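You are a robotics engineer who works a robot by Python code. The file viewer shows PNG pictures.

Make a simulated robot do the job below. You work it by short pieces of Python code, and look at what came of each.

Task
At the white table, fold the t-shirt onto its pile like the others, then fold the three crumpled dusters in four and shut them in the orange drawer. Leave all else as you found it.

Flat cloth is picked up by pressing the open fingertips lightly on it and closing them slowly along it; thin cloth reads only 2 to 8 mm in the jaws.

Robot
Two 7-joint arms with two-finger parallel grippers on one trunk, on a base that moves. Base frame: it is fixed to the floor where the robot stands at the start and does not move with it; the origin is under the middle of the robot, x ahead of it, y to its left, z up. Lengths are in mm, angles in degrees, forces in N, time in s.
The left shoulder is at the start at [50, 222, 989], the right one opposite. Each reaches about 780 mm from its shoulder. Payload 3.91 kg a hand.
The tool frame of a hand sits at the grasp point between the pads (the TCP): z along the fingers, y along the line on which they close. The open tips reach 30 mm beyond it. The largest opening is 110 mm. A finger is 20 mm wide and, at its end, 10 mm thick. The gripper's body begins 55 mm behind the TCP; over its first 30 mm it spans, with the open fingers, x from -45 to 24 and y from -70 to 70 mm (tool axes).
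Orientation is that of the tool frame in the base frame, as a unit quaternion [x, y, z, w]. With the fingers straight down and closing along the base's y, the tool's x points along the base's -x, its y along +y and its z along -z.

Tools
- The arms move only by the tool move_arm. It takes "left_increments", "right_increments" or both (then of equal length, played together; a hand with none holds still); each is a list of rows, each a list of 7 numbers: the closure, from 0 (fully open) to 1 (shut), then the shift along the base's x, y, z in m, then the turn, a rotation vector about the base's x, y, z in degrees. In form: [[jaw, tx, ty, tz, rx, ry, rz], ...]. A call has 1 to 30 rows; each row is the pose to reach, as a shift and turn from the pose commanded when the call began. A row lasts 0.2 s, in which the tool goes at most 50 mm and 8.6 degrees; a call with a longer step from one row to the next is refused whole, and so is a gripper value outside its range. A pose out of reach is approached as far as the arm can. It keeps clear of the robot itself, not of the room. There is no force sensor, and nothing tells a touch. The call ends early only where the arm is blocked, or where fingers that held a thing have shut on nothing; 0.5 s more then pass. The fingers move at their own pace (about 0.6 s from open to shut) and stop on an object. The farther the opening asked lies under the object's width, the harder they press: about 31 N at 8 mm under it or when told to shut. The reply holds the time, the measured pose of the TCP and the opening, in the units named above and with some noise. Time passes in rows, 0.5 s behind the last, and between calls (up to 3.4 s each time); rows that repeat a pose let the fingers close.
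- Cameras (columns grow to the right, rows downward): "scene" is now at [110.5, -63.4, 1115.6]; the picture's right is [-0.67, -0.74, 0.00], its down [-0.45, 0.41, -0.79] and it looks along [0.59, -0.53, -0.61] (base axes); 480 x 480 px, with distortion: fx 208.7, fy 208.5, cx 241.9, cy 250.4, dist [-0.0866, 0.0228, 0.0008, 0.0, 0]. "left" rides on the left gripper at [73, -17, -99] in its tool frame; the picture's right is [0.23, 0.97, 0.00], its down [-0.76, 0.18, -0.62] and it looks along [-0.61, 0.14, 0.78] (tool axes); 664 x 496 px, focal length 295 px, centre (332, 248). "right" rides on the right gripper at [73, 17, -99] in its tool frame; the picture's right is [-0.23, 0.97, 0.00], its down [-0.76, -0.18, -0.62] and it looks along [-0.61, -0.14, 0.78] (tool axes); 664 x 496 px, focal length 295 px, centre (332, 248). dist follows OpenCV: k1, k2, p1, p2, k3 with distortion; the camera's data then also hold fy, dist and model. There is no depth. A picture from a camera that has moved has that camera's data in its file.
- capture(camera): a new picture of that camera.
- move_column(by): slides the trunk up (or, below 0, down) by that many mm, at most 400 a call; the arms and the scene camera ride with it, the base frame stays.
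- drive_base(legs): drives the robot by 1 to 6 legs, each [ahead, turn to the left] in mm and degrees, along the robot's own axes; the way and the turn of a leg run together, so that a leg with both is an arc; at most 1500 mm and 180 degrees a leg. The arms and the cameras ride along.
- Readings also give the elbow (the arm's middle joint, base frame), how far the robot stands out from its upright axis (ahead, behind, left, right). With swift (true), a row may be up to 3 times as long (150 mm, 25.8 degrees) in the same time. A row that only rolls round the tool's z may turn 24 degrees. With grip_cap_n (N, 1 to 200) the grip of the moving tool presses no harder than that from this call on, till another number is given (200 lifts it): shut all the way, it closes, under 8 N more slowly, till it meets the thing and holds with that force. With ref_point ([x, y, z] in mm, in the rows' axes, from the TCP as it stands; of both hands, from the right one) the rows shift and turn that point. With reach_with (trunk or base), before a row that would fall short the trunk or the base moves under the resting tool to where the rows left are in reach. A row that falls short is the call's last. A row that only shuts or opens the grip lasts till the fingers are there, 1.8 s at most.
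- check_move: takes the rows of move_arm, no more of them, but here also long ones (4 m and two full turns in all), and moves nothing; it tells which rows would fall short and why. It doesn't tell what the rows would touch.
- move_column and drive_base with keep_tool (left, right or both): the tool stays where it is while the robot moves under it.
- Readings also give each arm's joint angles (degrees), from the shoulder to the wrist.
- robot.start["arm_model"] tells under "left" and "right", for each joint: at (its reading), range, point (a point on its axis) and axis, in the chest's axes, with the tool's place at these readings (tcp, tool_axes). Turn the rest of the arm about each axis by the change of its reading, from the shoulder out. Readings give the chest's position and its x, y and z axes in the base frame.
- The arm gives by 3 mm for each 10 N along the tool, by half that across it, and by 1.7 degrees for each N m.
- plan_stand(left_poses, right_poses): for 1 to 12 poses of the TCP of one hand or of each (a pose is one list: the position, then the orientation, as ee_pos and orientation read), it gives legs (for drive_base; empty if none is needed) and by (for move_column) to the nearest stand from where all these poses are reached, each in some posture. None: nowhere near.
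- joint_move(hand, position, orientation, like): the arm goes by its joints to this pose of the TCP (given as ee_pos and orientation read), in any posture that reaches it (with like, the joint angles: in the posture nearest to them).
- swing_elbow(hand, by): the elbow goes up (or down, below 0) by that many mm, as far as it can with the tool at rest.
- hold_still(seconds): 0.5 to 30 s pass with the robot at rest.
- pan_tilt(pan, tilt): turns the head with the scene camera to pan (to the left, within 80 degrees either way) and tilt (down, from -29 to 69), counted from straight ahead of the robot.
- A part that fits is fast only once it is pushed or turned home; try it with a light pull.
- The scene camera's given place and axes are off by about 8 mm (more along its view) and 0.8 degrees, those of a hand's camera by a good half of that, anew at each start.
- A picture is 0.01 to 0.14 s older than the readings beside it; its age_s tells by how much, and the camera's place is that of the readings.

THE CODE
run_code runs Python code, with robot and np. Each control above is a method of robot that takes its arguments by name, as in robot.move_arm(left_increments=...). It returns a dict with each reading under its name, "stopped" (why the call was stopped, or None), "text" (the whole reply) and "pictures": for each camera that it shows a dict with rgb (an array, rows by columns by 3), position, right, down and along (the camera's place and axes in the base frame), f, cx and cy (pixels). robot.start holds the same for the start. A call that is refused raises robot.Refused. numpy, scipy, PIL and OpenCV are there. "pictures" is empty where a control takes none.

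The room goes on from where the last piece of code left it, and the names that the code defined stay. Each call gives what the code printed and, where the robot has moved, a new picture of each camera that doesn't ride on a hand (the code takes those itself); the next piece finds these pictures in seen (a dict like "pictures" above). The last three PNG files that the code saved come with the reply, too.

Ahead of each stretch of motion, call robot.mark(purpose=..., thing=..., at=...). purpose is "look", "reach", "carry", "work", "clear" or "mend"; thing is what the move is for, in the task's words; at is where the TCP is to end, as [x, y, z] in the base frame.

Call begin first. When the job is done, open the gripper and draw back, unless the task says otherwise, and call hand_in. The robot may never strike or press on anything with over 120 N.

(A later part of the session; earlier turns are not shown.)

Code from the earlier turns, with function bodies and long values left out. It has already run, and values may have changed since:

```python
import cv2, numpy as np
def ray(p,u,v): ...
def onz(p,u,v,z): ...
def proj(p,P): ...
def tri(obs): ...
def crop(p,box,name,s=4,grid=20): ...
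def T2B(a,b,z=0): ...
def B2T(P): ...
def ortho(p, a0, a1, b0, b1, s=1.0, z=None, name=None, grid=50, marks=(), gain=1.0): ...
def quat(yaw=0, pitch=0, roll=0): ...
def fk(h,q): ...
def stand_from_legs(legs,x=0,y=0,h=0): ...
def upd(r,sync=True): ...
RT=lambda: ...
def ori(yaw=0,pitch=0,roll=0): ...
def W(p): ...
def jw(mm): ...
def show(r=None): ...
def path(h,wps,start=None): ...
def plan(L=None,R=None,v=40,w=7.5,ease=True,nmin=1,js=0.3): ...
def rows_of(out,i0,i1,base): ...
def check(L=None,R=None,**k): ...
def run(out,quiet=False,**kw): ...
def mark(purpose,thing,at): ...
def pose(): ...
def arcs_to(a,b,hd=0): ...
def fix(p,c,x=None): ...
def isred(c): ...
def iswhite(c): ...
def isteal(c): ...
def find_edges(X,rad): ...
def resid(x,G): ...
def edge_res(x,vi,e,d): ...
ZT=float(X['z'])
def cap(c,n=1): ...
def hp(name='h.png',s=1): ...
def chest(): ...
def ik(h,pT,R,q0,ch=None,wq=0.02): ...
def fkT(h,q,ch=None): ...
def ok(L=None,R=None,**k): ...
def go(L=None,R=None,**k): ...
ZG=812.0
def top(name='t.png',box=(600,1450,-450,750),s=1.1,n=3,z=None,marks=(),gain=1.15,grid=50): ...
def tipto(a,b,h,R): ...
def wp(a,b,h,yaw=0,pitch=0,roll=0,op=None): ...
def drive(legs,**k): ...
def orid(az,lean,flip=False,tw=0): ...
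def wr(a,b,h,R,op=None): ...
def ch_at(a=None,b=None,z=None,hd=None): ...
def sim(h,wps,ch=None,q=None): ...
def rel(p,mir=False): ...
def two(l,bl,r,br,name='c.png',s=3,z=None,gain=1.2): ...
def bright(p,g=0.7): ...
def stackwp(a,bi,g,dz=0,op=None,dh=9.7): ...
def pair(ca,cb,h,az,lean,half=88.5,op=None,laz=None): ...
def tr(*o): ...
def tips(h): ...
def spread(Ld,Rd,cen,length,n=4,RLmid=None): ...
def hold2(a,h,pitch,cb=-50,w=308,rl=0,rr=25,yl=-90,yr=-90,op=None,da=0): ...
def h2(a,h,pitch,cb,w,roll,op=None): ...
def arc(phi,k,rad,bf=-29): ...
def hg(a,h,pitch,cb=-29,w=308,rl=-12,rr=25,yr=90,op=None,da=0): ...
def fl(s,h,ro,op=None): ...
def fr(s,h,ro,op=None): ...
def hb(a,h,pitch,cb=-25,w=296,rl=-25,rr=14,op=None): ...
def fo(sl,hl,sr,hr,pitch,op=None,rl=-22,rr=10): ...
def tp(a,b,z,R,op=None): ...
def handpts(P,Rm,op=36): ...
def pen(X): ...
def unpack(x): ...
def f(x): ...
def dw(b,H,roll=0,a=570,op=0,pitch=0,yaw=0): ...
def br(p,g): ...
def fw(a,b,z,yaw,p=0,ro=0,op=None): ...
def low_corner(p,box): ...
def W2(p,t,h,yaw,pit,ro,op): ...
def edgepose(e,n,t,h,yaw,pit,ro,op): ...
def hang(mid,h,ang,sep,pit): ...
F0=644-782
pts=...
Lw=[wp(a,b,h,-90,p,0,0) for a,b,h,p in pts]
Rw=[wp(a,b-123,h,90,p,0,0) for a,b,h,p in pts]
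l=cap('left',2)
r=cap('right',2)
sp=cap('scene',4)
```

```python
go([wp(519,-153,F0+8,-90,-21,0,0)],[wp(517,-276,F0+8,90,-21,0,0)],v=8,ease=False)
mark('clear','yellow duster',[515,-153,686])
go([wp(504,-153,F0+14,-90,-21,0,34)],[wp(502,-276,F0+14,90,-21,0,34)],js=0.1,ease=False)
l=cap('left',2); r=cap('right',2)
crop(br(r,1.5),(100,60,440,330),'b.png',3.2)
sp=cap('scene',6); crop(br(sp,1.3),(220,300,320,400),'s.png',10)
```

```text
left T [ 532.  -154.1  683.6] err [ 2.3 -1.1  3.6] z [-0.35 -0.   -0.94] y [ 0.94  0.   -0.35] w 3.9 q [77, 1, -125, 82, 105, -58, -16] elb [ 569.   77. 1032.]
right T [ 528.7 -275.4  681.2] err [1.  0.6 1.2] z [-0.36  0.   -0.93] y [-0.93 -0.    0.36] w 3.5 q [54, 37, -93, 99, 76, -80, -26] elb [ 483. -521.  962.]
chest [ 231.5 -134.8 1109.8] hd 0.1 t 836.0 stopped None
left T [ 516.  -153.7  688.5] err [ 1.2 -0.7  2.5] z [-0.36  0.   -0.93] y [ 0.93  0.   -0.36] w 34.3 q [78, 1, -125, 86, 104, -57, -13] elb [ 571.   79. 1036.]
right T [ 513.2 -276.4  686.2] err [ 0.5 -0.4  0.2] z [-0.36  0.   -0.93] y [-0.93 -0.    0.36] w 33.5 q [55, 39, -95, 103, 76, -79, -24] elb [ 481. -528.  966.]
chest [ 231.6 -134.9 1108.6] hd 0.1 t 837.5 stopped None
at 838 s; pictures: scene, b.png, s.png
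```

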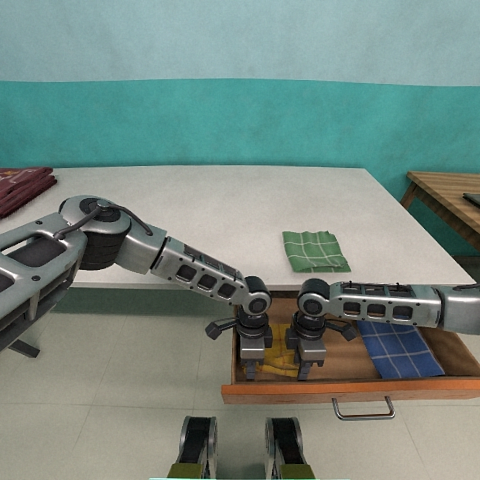

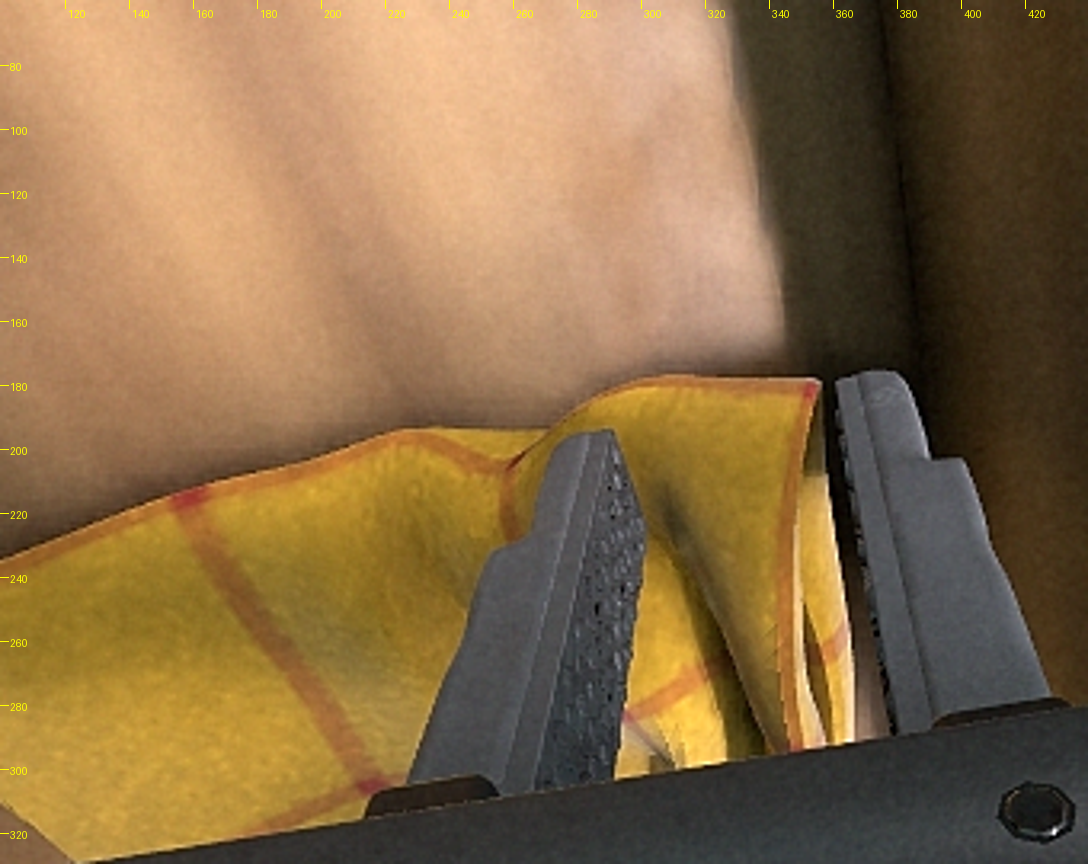

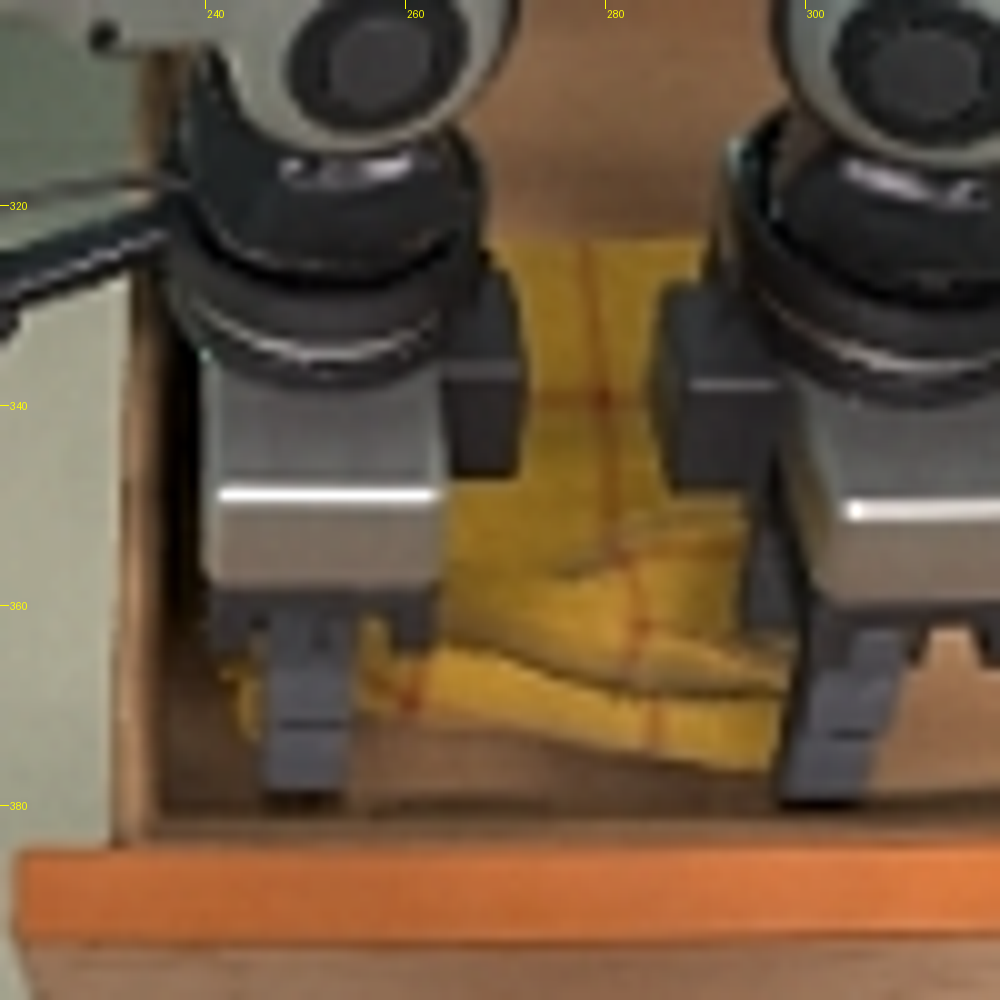

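```python
mark('clear','yellow duster',[530,-165,780])
go([wp(502,-155,F0+42,-90,-17,0,36),wp(520,-170,F0+112,-90,-4,0,45)],[wp(501,-277,F0+42,90,-17,0,36),wp(520,-300,F0+112,90,-4,0,45)],v=[12,26],js=0.15)
l=cap('left',3); r=cap('right',3)
two(l,(450,700,-340,-100),r,(450,700,-340,-100),s=3,z=650,gain=1.5)
sp=cap('scene',6); crop(br(sp,1.3),(220,300,320,400),'s.png',10)
l,r=hp()
```

```text
left T [ 522.7 -170.   786.5] err [ 0.6 -0.   0.6] z [-0.07  0.   -1.  ] y [ 1.    0.   -0.07] w 43.7 q [97, -1, -123, 106, 92, -56, 12] elb [ 578.   68. 1135.]
right T [ 522.8 -300.7  786.2] err [ 0.8 -0.7  0.3] z [-0.07 -0.   -1.  ] y [-1.    0.    0.07] w 44.1 q [63, 51, -91, 128, 66, -84, -12] elb [ 462. -576. 1019.]
chest [ 231.7 -135.  1111.5] hd 0.1 t 839.5 stopped None
at 839 s; pictures: scene, c.png, s.png, h.png
```

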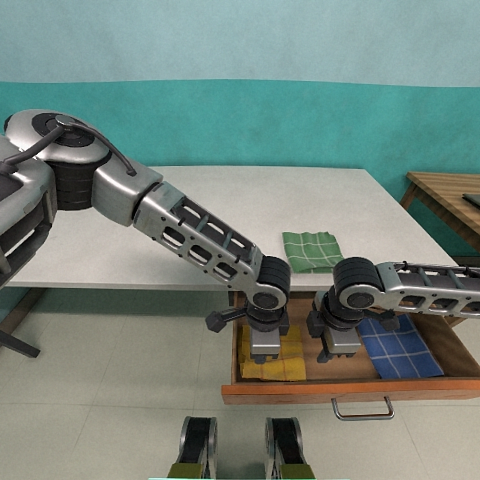

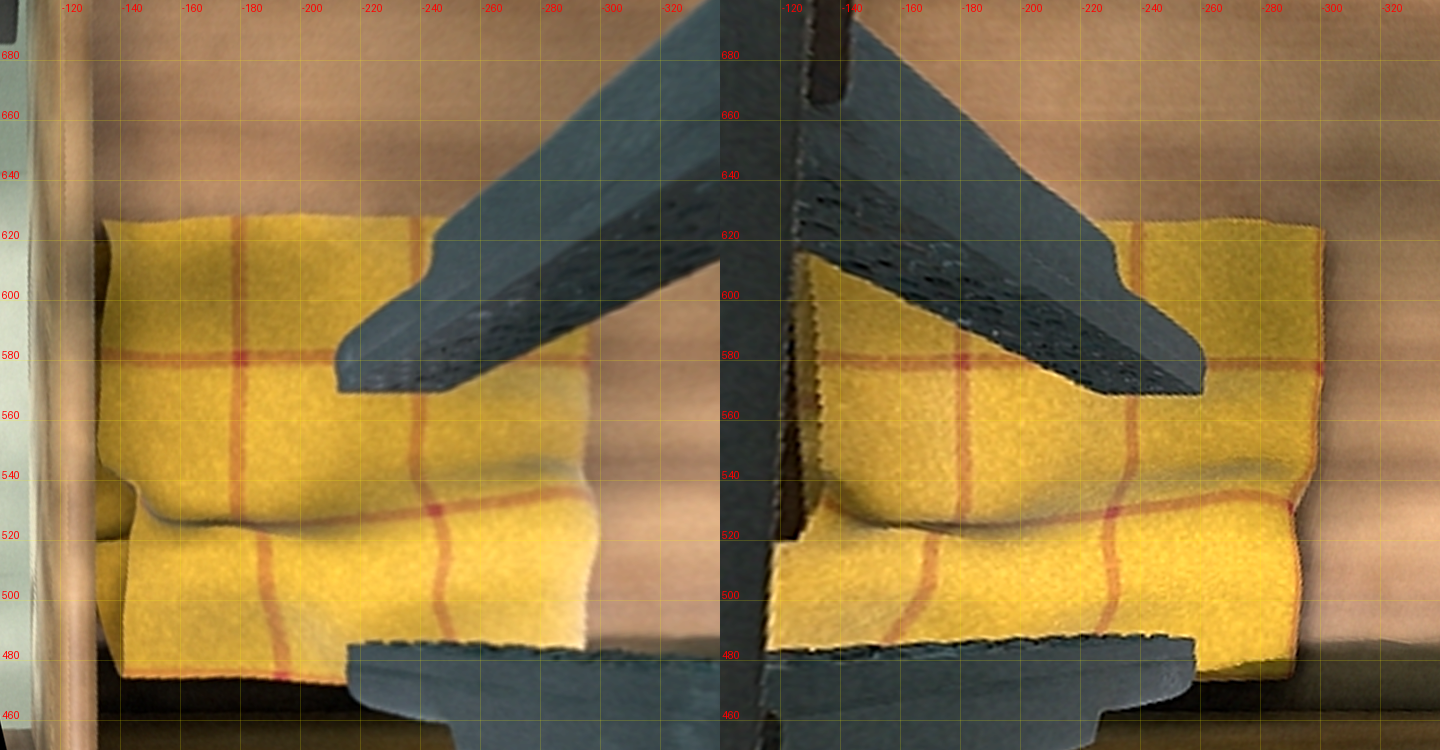

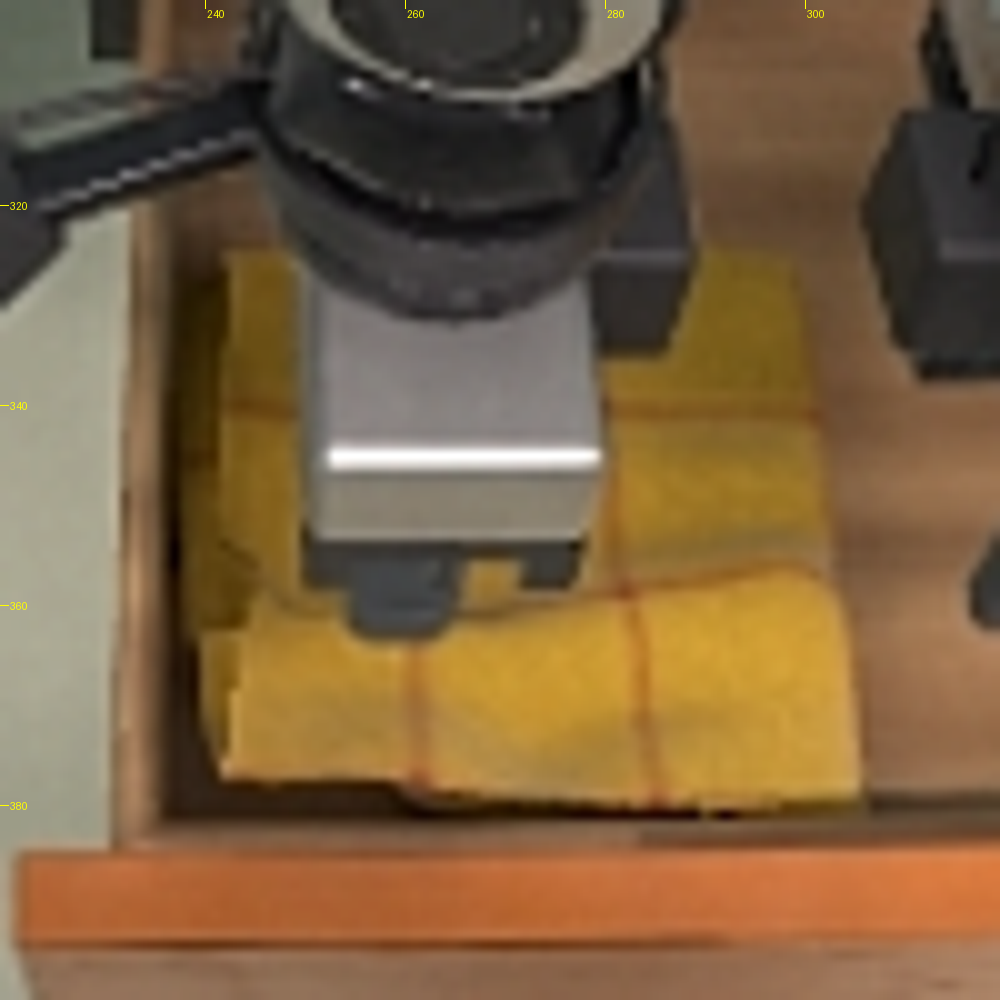

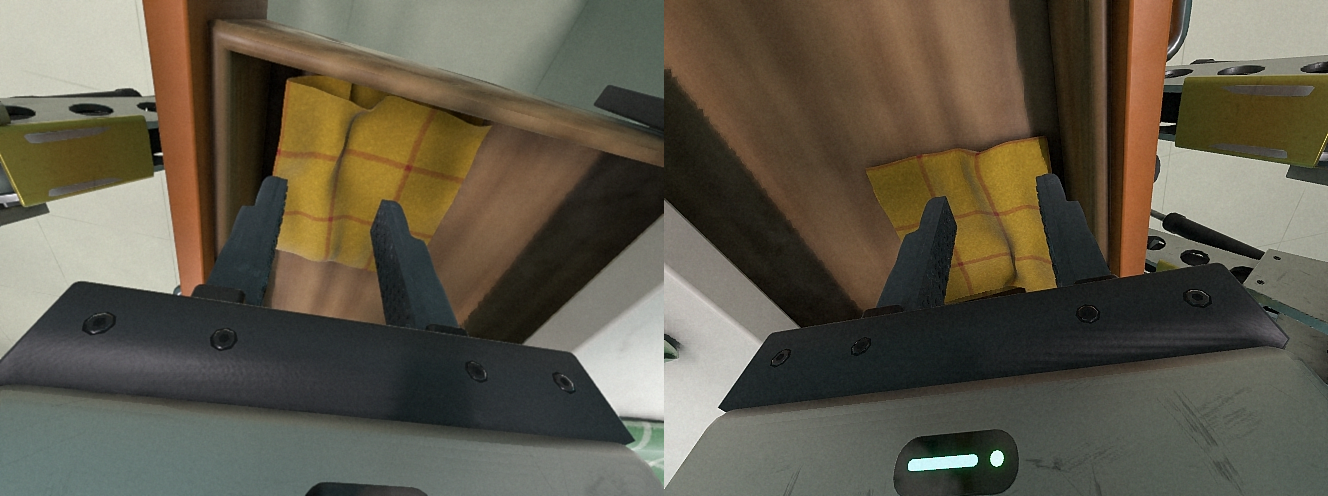

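```python
l=cap('left',4); r=cap('right',4); sp=cap('scene',10)
crop(br(l,2.0),(260,55,420,175),'a.png',8)
crop(br(r,2.0),(220,120,400,310),'b.png',6)
crop(br(sp,1.8),(232,340,312,390),'s.png',14)
```

```text
at 839 s; pictures: a.png, b.png, s.png
```

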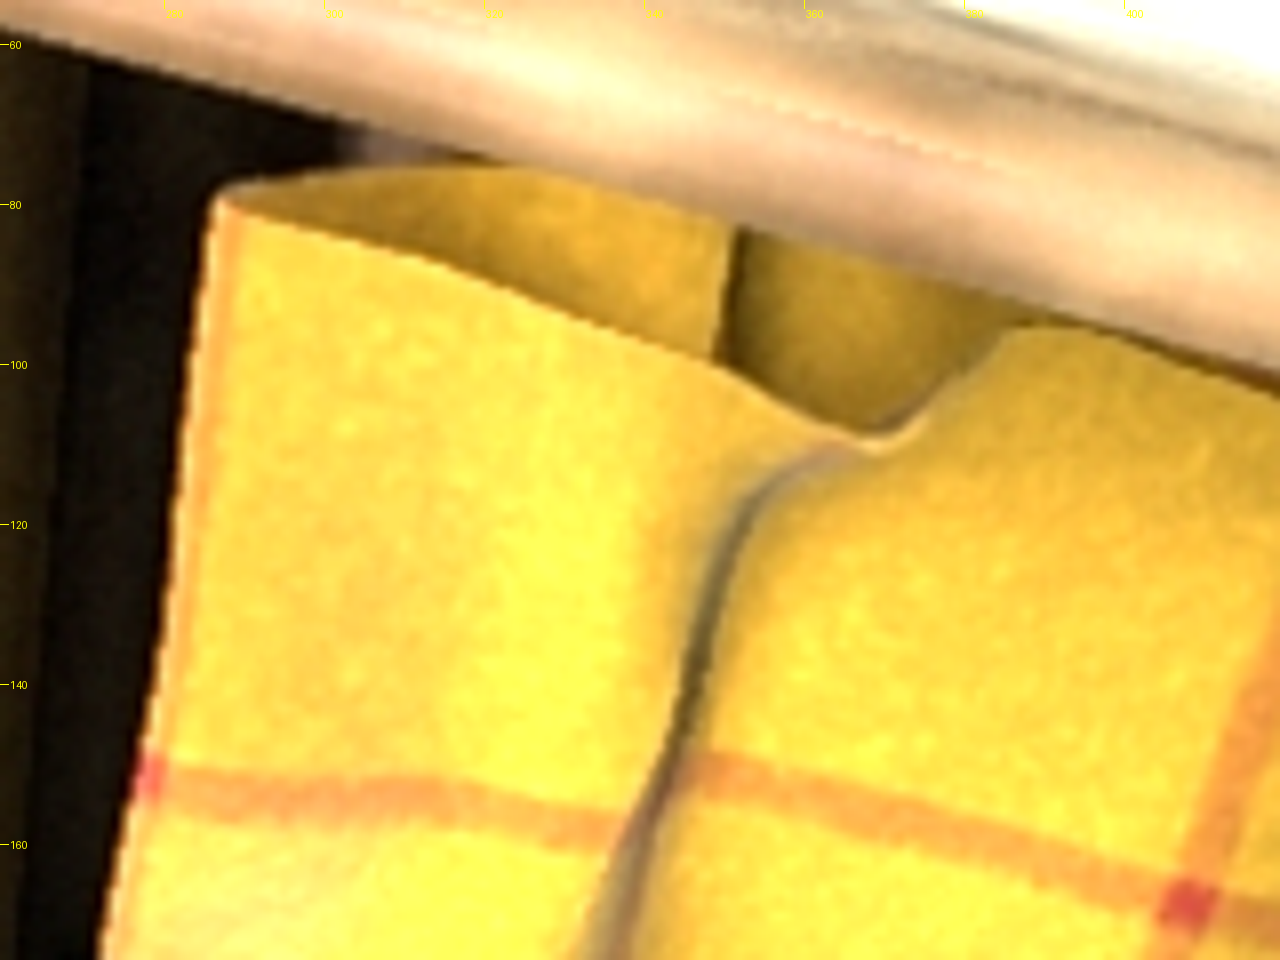

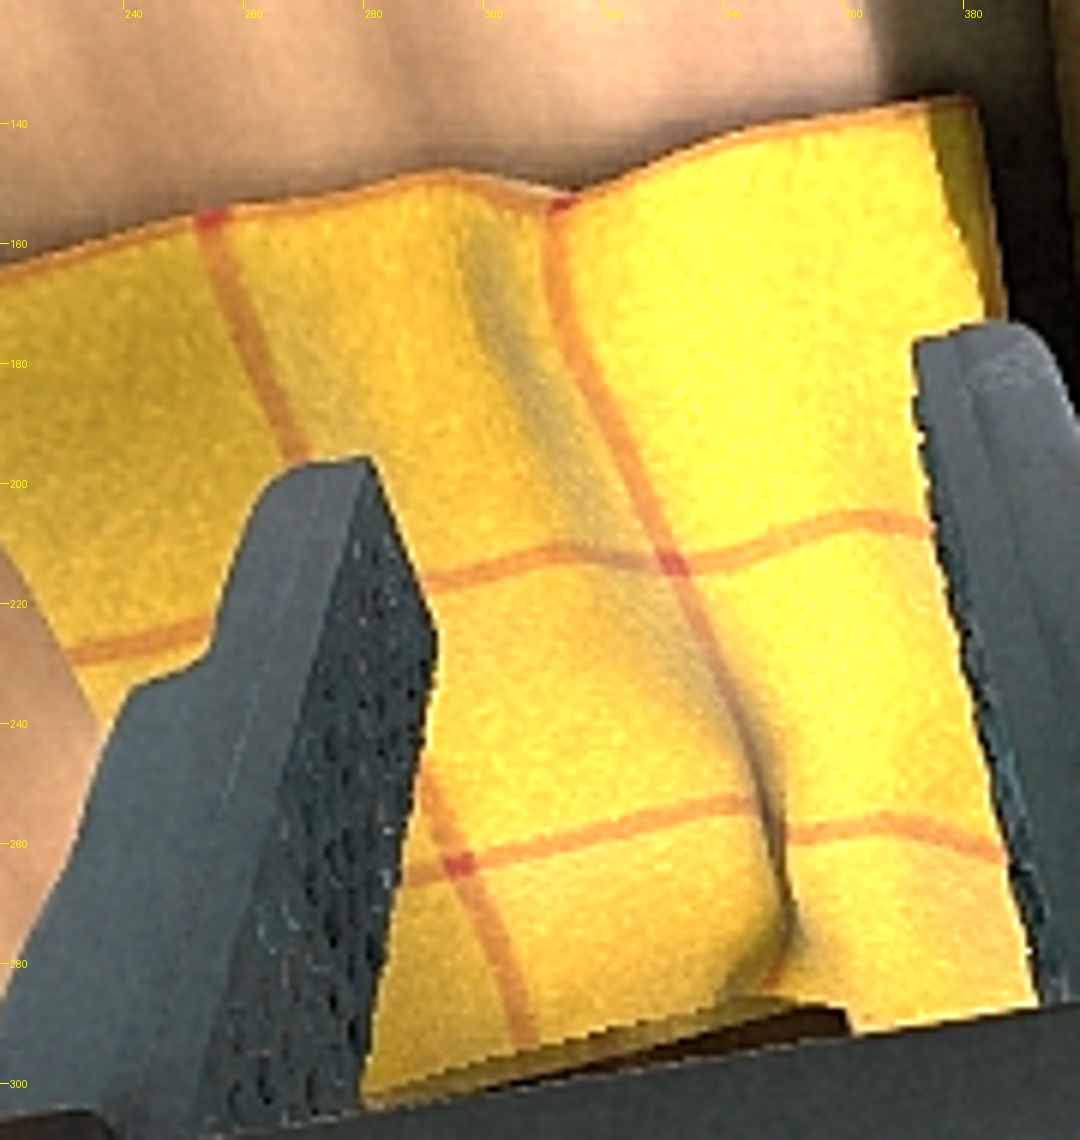

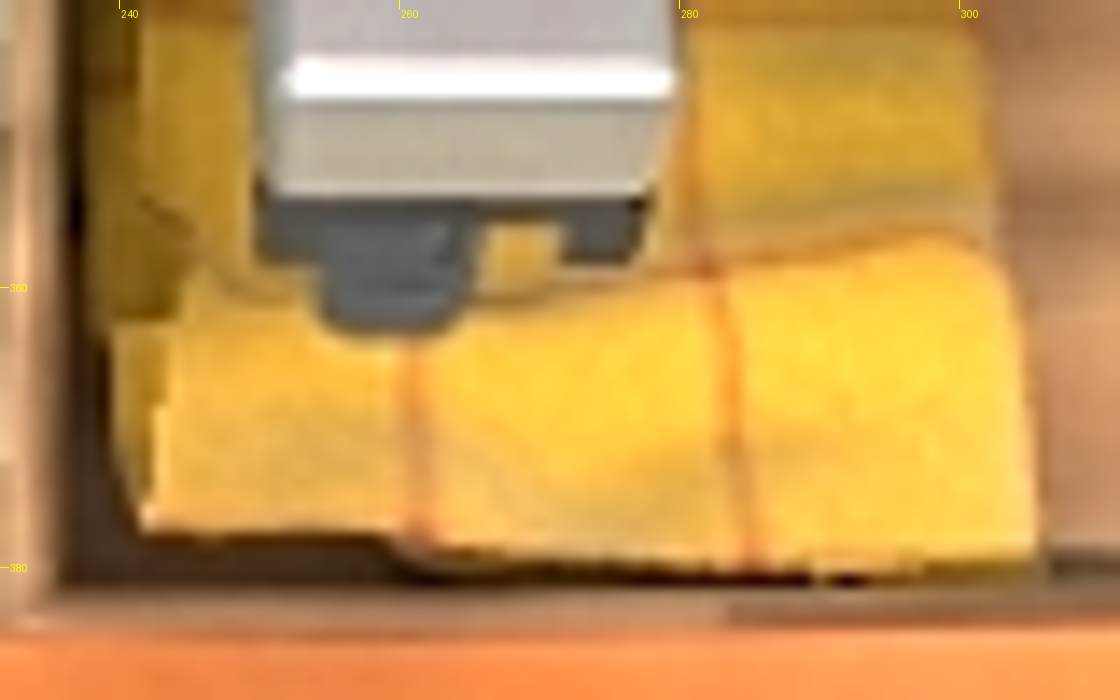

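```python
def tf(*o):
    X_,res=tri(list(o)); print((B2T(X_)-[0,0,644]).round(),np.round(res,1).tolist())
tf((l,287,79),(sp,242,377.3)); tf((l,278,151),(sp,261.5,377.5)); tf((l,341,157),(r,351,258)); tf((l,345,150),(r,345,253))
tf((l,368,110),(sp,245.5,357)); tf((l,408,167),(r,296,263)); tf((r,332,213),(sp,282,358.7)); tf((r,313,153),(sp,302.5,358.5)); tf((r,380,136),(sp,305.5,379)); tf((l,351,84),(sp,239.5,363))
```

```text
[ 480. -135.   39.] [[0.2, 0.9], [-0.2, 0.1]]
[ 480. -180.   39.] [[0.2, 0.5], [-0.1, 0.1]]
[ 523. -181.   17.] [[-2.1, -0.5], [-1.6, 0.4]]
[ 527. -179.    4.] [[-0.2, -0.0], [-0.2, 0.0]]
[ 535. -145.   12.] [[-0.2, -0.5], [0.1, -0.1]]
[ 580. -180.    4.] [[-0.5, -0.2], [-0.4, 0.1]]
[ 529. -237.   17.] [[-0.6, 0.4], [0.1, 0.3]]
[ 531. -292.   10.] [[-0.3, 0.2], [0.1, 0.1]]
[ 479. -291.   13.] [[-3.2, 3.1], [0.9, 1.3]]
[ 518. -130.   19.] [[-0.4, -1.7], [0.4, -0.2]]
at 839 s; pictures: none, as the robot has not moved
```

```python
def both(a,z,p,op,bl=-166,br_=-278): return fw(a,bl,z,-90,p,0,op),fw(a,br_,z,90,p,0,op)
S=[both(560,705,-7,22),both(569,664,-9,20),both(569,648,-9,20)]
mark('work','yellow duster',[573,-166,678])
go([s[0] for s in S],[s[1] for s in S],v=[28,24,9],js=0.15,ease=False)
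S=[both(568.5,648,-5,44),both(568,648,-3.3,72),both(567,648,-2.5,98)]
go([s[0] for s in S],[s[1] for s in S],js=0.06,ease=False)
l=cap('left',2); r=cap('right',3); sp=cap('scene',6)
crop(br(r,1.5),(100,60,560,330),'b.png',2.6)
crop(br(sp,1.3),(220,290,320,400),'s.png',9)
```

```text
left T [ 574.6 -165.8  679.8] err [0.9 0.2 2.2] z [-0.16  0.   -0.99] y [ 0.99  0.   -0.16] w 18.7 q [80, -2, -127, 79, 96, -54, -10] elb [ 571.   59. 1044.]
right T [ 574.  -278.   678.9] err [ 0.3 -0.   1.3] z [-0.15 -0.   -0.99] y [-0.99 -0.    0.15] w 19.1 q [56, 37, -94, 99, 67, -75, -24] elb [ 489. -522.  970.]
chest [ 231.4 -134.9 1108.8] hd 0.1 t 841.4 stopped None
left T [ 569.4 -166.7  679.6] err [ 1.1 -0.7  1.6] z [-0.04 -0.   -1.  ] y [ 1.    0.   -0.04] w 97.9 q [80, -2, -128, 85, 85, -52, 2] elb [ 572.   60. 1049.]
right T [ 568.8 -278.   678.8] err [ 0.5 -0.   0.8] z [-0.04 -0.   -1.  ] y [-1.    0.    0.04] w 97.5 q [55, 39, -96, 105, 58, -73, -18] elb [ 481. -530.  970.]
chest [ 231.3 -134.8 1109.9] hd 0.1 t 844.3 stopped None
at 844 s; pictures: scene, b.png, s.png
```

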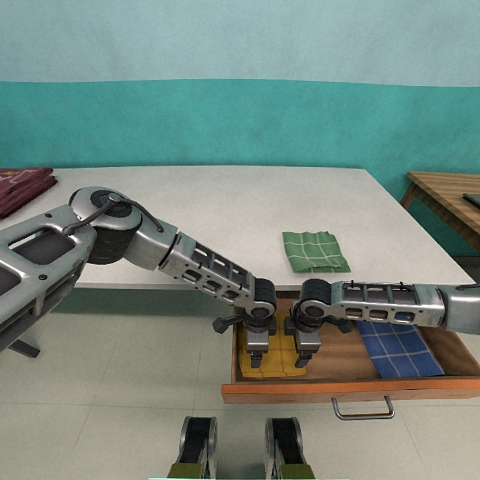

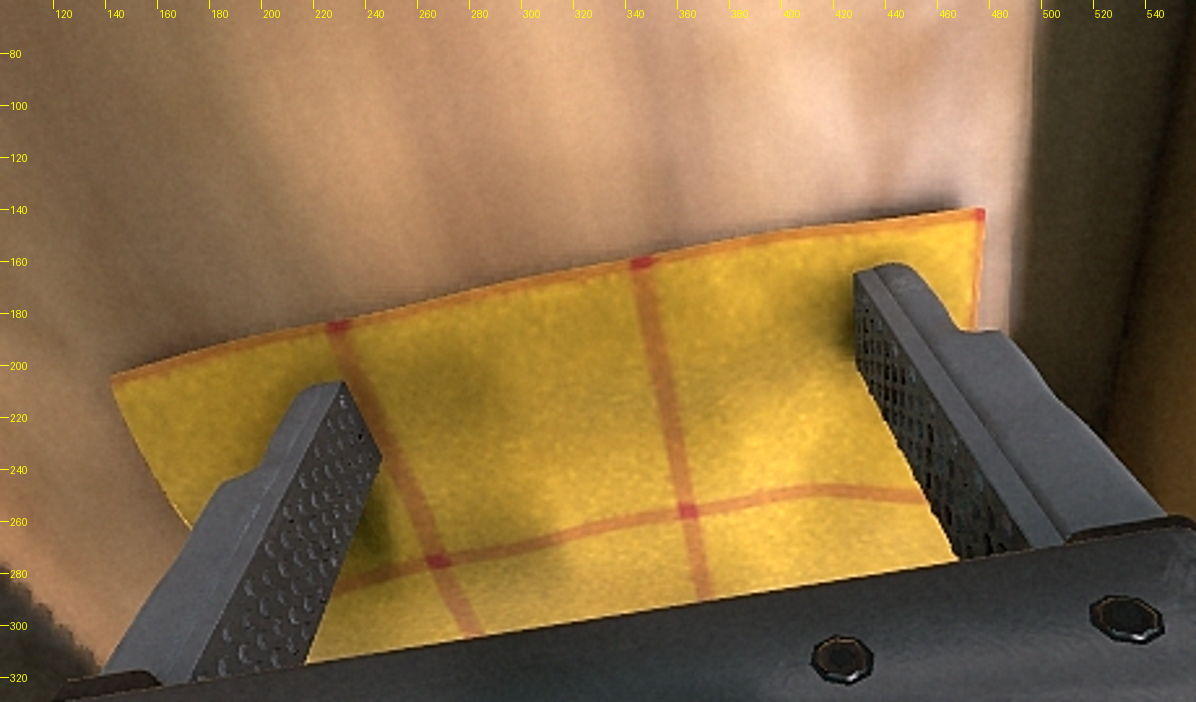

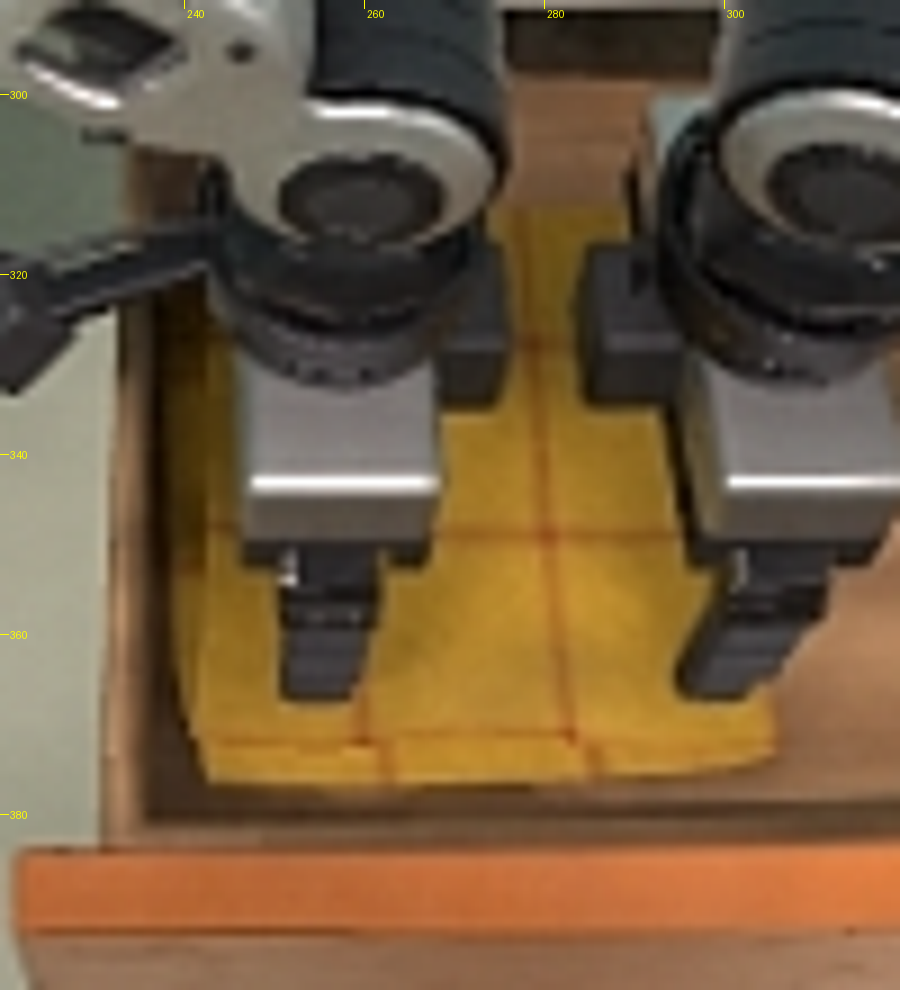

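```python
mark('clear','yellow duster',[575,-175,830])
Lw=[fw(567,-166,672,-90,-2,0,98),fw(570,-172,770,-90,0,0,80)]
Rw=[fw(567,-278,672,90,-2,0,98),fw(570,-292,770,90,0,0,80)]
go(Lw,Rw,v=[16,34],ease=False,quiet=True)
l=cap('left',2); r=cap('right',2)
two(l,(450,700,-340,-100),r,(450,700,-340,-100),s=2.6,z=650,gain=1.5)
mark('reach','green duster',[735,-288,ZG+70])
Lw=[wp(610,-184,52,-88,1,0,68),wp(751,-216,70,-82,3,0,52)]
Rw=[wp(614,-306,52,92,1,0,68),wp(769,-339,70,98,3,0,58)]
go(Lw,Rw,v=[38,38],quiet=True)
drive([[0,-8]])
print(tips('left'),tips('right'))
l=cap('left',3); r=cap('right',3); sp=cap('scene',6)
two(l,(680,900,-450,-240),r,(680,900,-450,-240),s=3.2,z=ZT+4,gain=1.5,name='d.png')
crop(br(sp,1.3),(180,200,440,420),'s.png',4)
```

```text
left T [ 735.  -284.2  882.2] err [0. 0. 0.] z [ 0.05 -0.   -1.  ] y [1.   0.01 0.05] w 53.4 q [94, -12, -109, 48, 104, -77, -25] elb [ 586.  -37. 1124.]
right T [ 736.8 -409.3  882.2] err [0. 0. 0.] z [ 0.05 -0.   -1.  ] y [-1.   -0.01 -0.05] w 58.5 q [81, 36, -82, 79, 80, -88, -56] elb [ 477. -554. 1070.]
chest [ 232.7 -134.9 1108.5] hd -7.6 t 849.2 stopped None
[ 736.42 -284.33   70.24] [ 738.41 -409.39   70.24]
at 849 s; pictures: scene, b.png, d.png, s.png
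```

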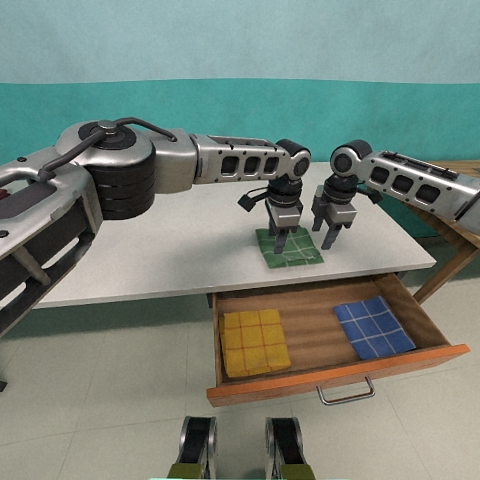

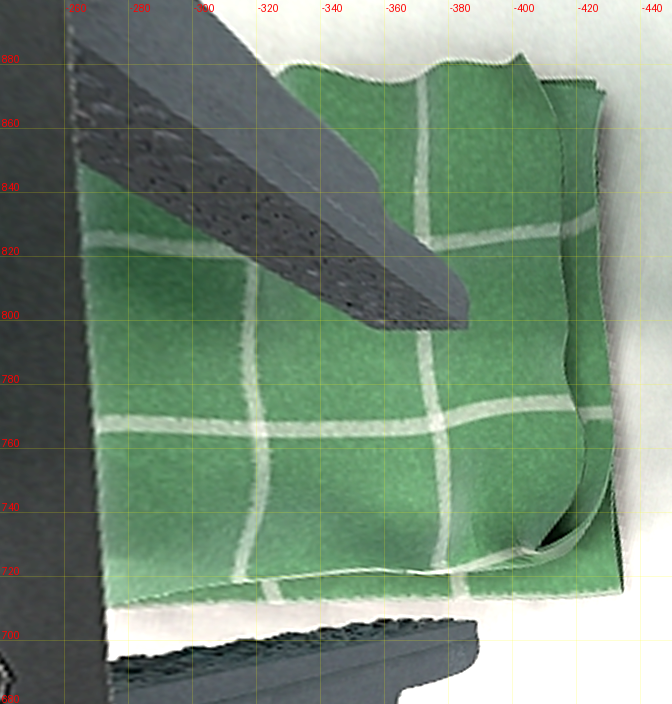

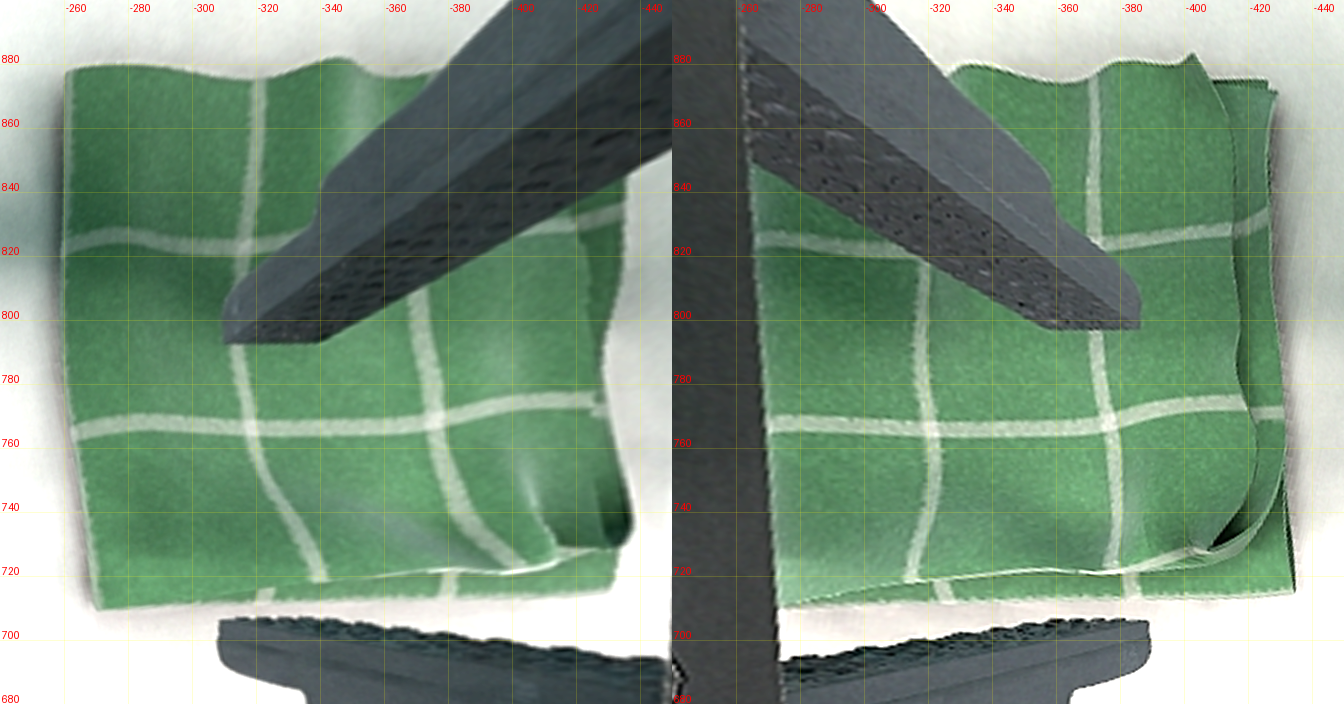

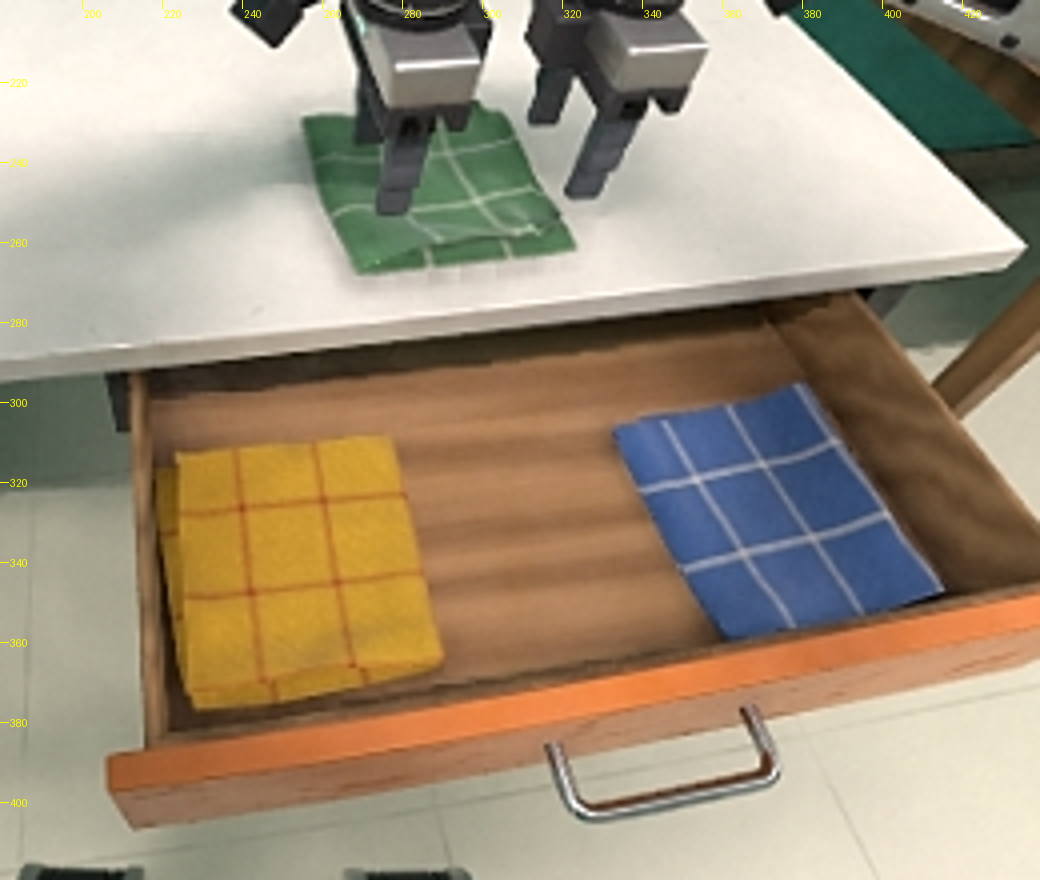

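```python
mark('reach','green duster',[729,-287,ZG-4])
go([wp(729,-287,22,-88.5,3,0,46),wp(729,-287,-4,-88.5,3,0,46)],[wp(737,-410,22,91.5,2.7,0,55),wp(737,-410,-4,91.5,2.7,0,55)],v=[26,10],ease=False,quiet=True)
mark('work','green duster',[748,-287,ZG-3])
go([wp(736.5,-287,-4,-88.5,4.2,0,31),wp(742.5,-287,-3.8,-88.5,6,0,19),wp(748,-287,-3,-88.5,7,0,8),wp(750,-287,0,-88.5,7,0,0)],
   [wp(747,-410,-4,91.5,4,0,35),wp(754.5,-410,-3.8,91.5,6,0,20),wp(760.5,-410,-3,91.5,7,0,8),wp(762,-410,0,91.5,7,0,0)],js=0.05,ease=False)
l=cap('left',3); r=cap('right',3)
crop(br(l,1.7),(240,90,520,330),'a.png',4); crop(br(r,1.7),(140,90,420,330),'b.png',4)
```

```text
left T [ 746.2 -288.4  813.7] err [-0.2 -1.4  1.9] z [ 0.12 -0.   -0.99] y [0.99 0.03 0.12] w 5.5 q [87, -15, -114, 42, 99, -69, -24] elb [ 579.  -52. 1084.]
right T [ 758.5 -407.9  814.3] err [0.2 2.1 2.5] z [ 0.12  0.   -0.99] y [-0.99 -0.03 -0.12] w 4.3 q [74, 33, -83, 72, 74, -78, -60] elb [ 481. -540. 1037.]
chest [ 232.1 -134.7 1107.7] hd -7.6 t 852.9 stopped None
at 853 s; pictures: scene, a.png, b.png
```

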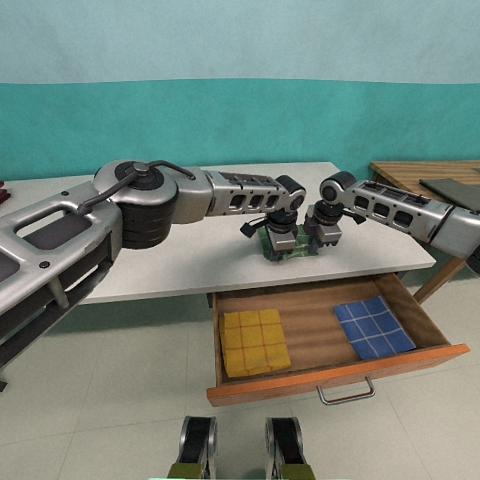

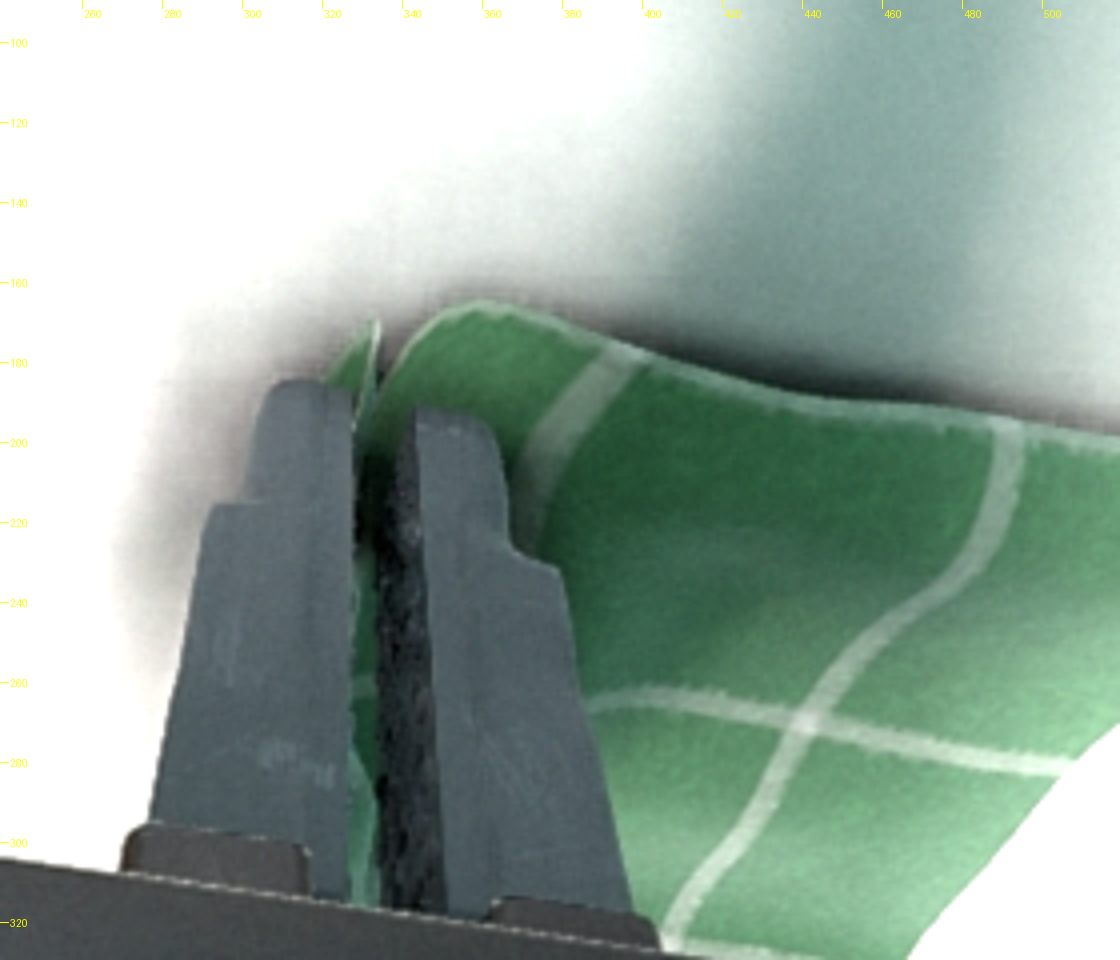

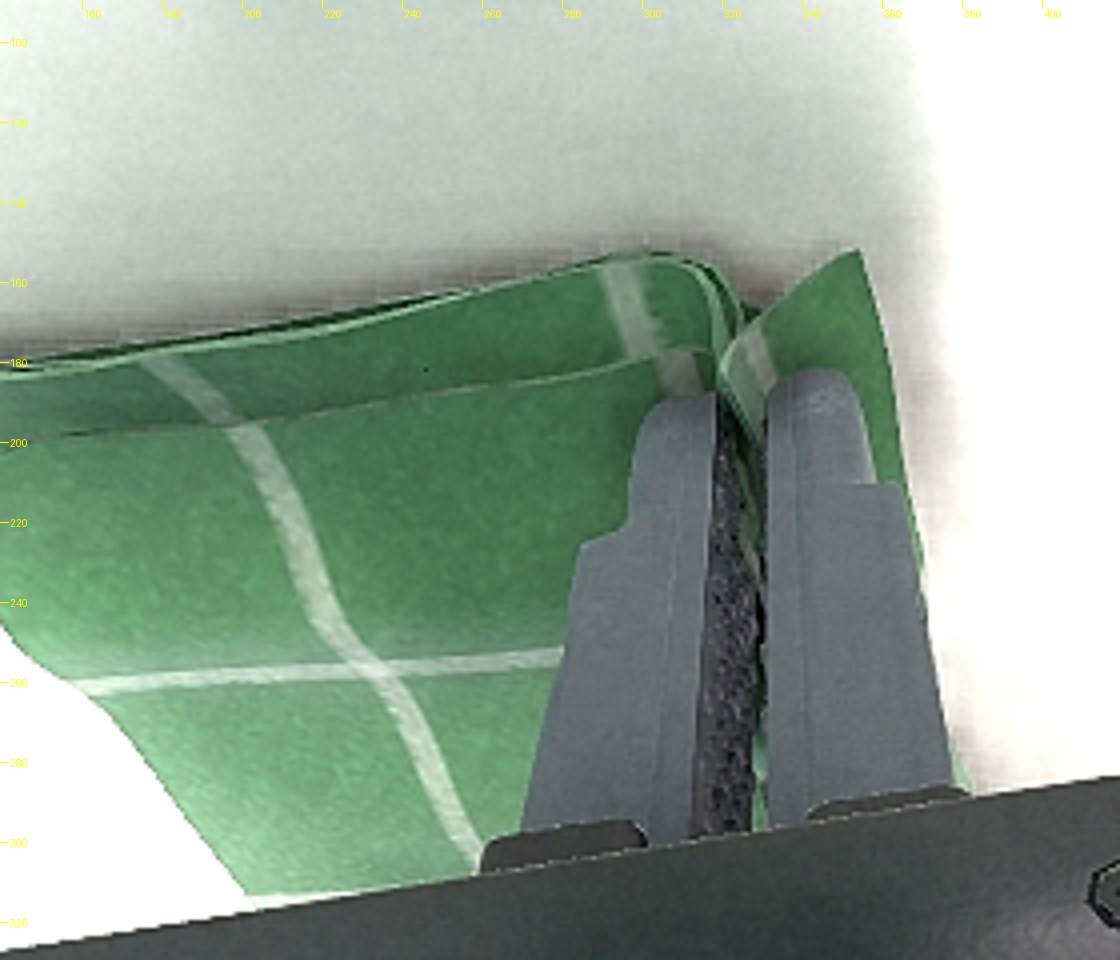

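```python
mark('carry','green duster',[765,-290,ZG+50])
go([wp(753,-287,18,-88.5,7,0,0),wp(762,-288,48,-88.5,7,0,0)],[wp(762,-410,18,91.5,7,0,0),wp(767,-411,48,91.5,7,0,0)],v=[10,18],ease=False)
l=cap('left',3); r=cap('right',3)
crop(br(l,1.7),(240,90,520,330),'a.png',3.5); crop(br(r,1.7),(140,90,420,330),'b.png',3.5)
sp=cap('scene',8); crop(br(sp,1.4),(245,215,340,280),'s.png',11)
```

```text
left T [ 757.7 -288.2  859.8] err [-0.6 -0.2  0. ] z [ 0.12 -0.   -0.99] y [0.99 0.02 0.12] w 2.7 q [91, -15, -111, 41, 101, -74, -26] elb [ 581.  -51. 1107.]
right T [ 763.3 -410.7  860. ] err [-0.1  0.3  0.2] z [ 0.12 -0.   -0.99] y [-0.99 -0.03 -0.12] w 4.3 q [79, 34, -82, 73, 77, -82, -60] elb [ 485. -544. 1060.]
chest [ 232.7 -135.  1108.6] hd -7.6 t 854.1 stopped None
at 854 s; pictures: scene, a.png, b.png, s.png
```

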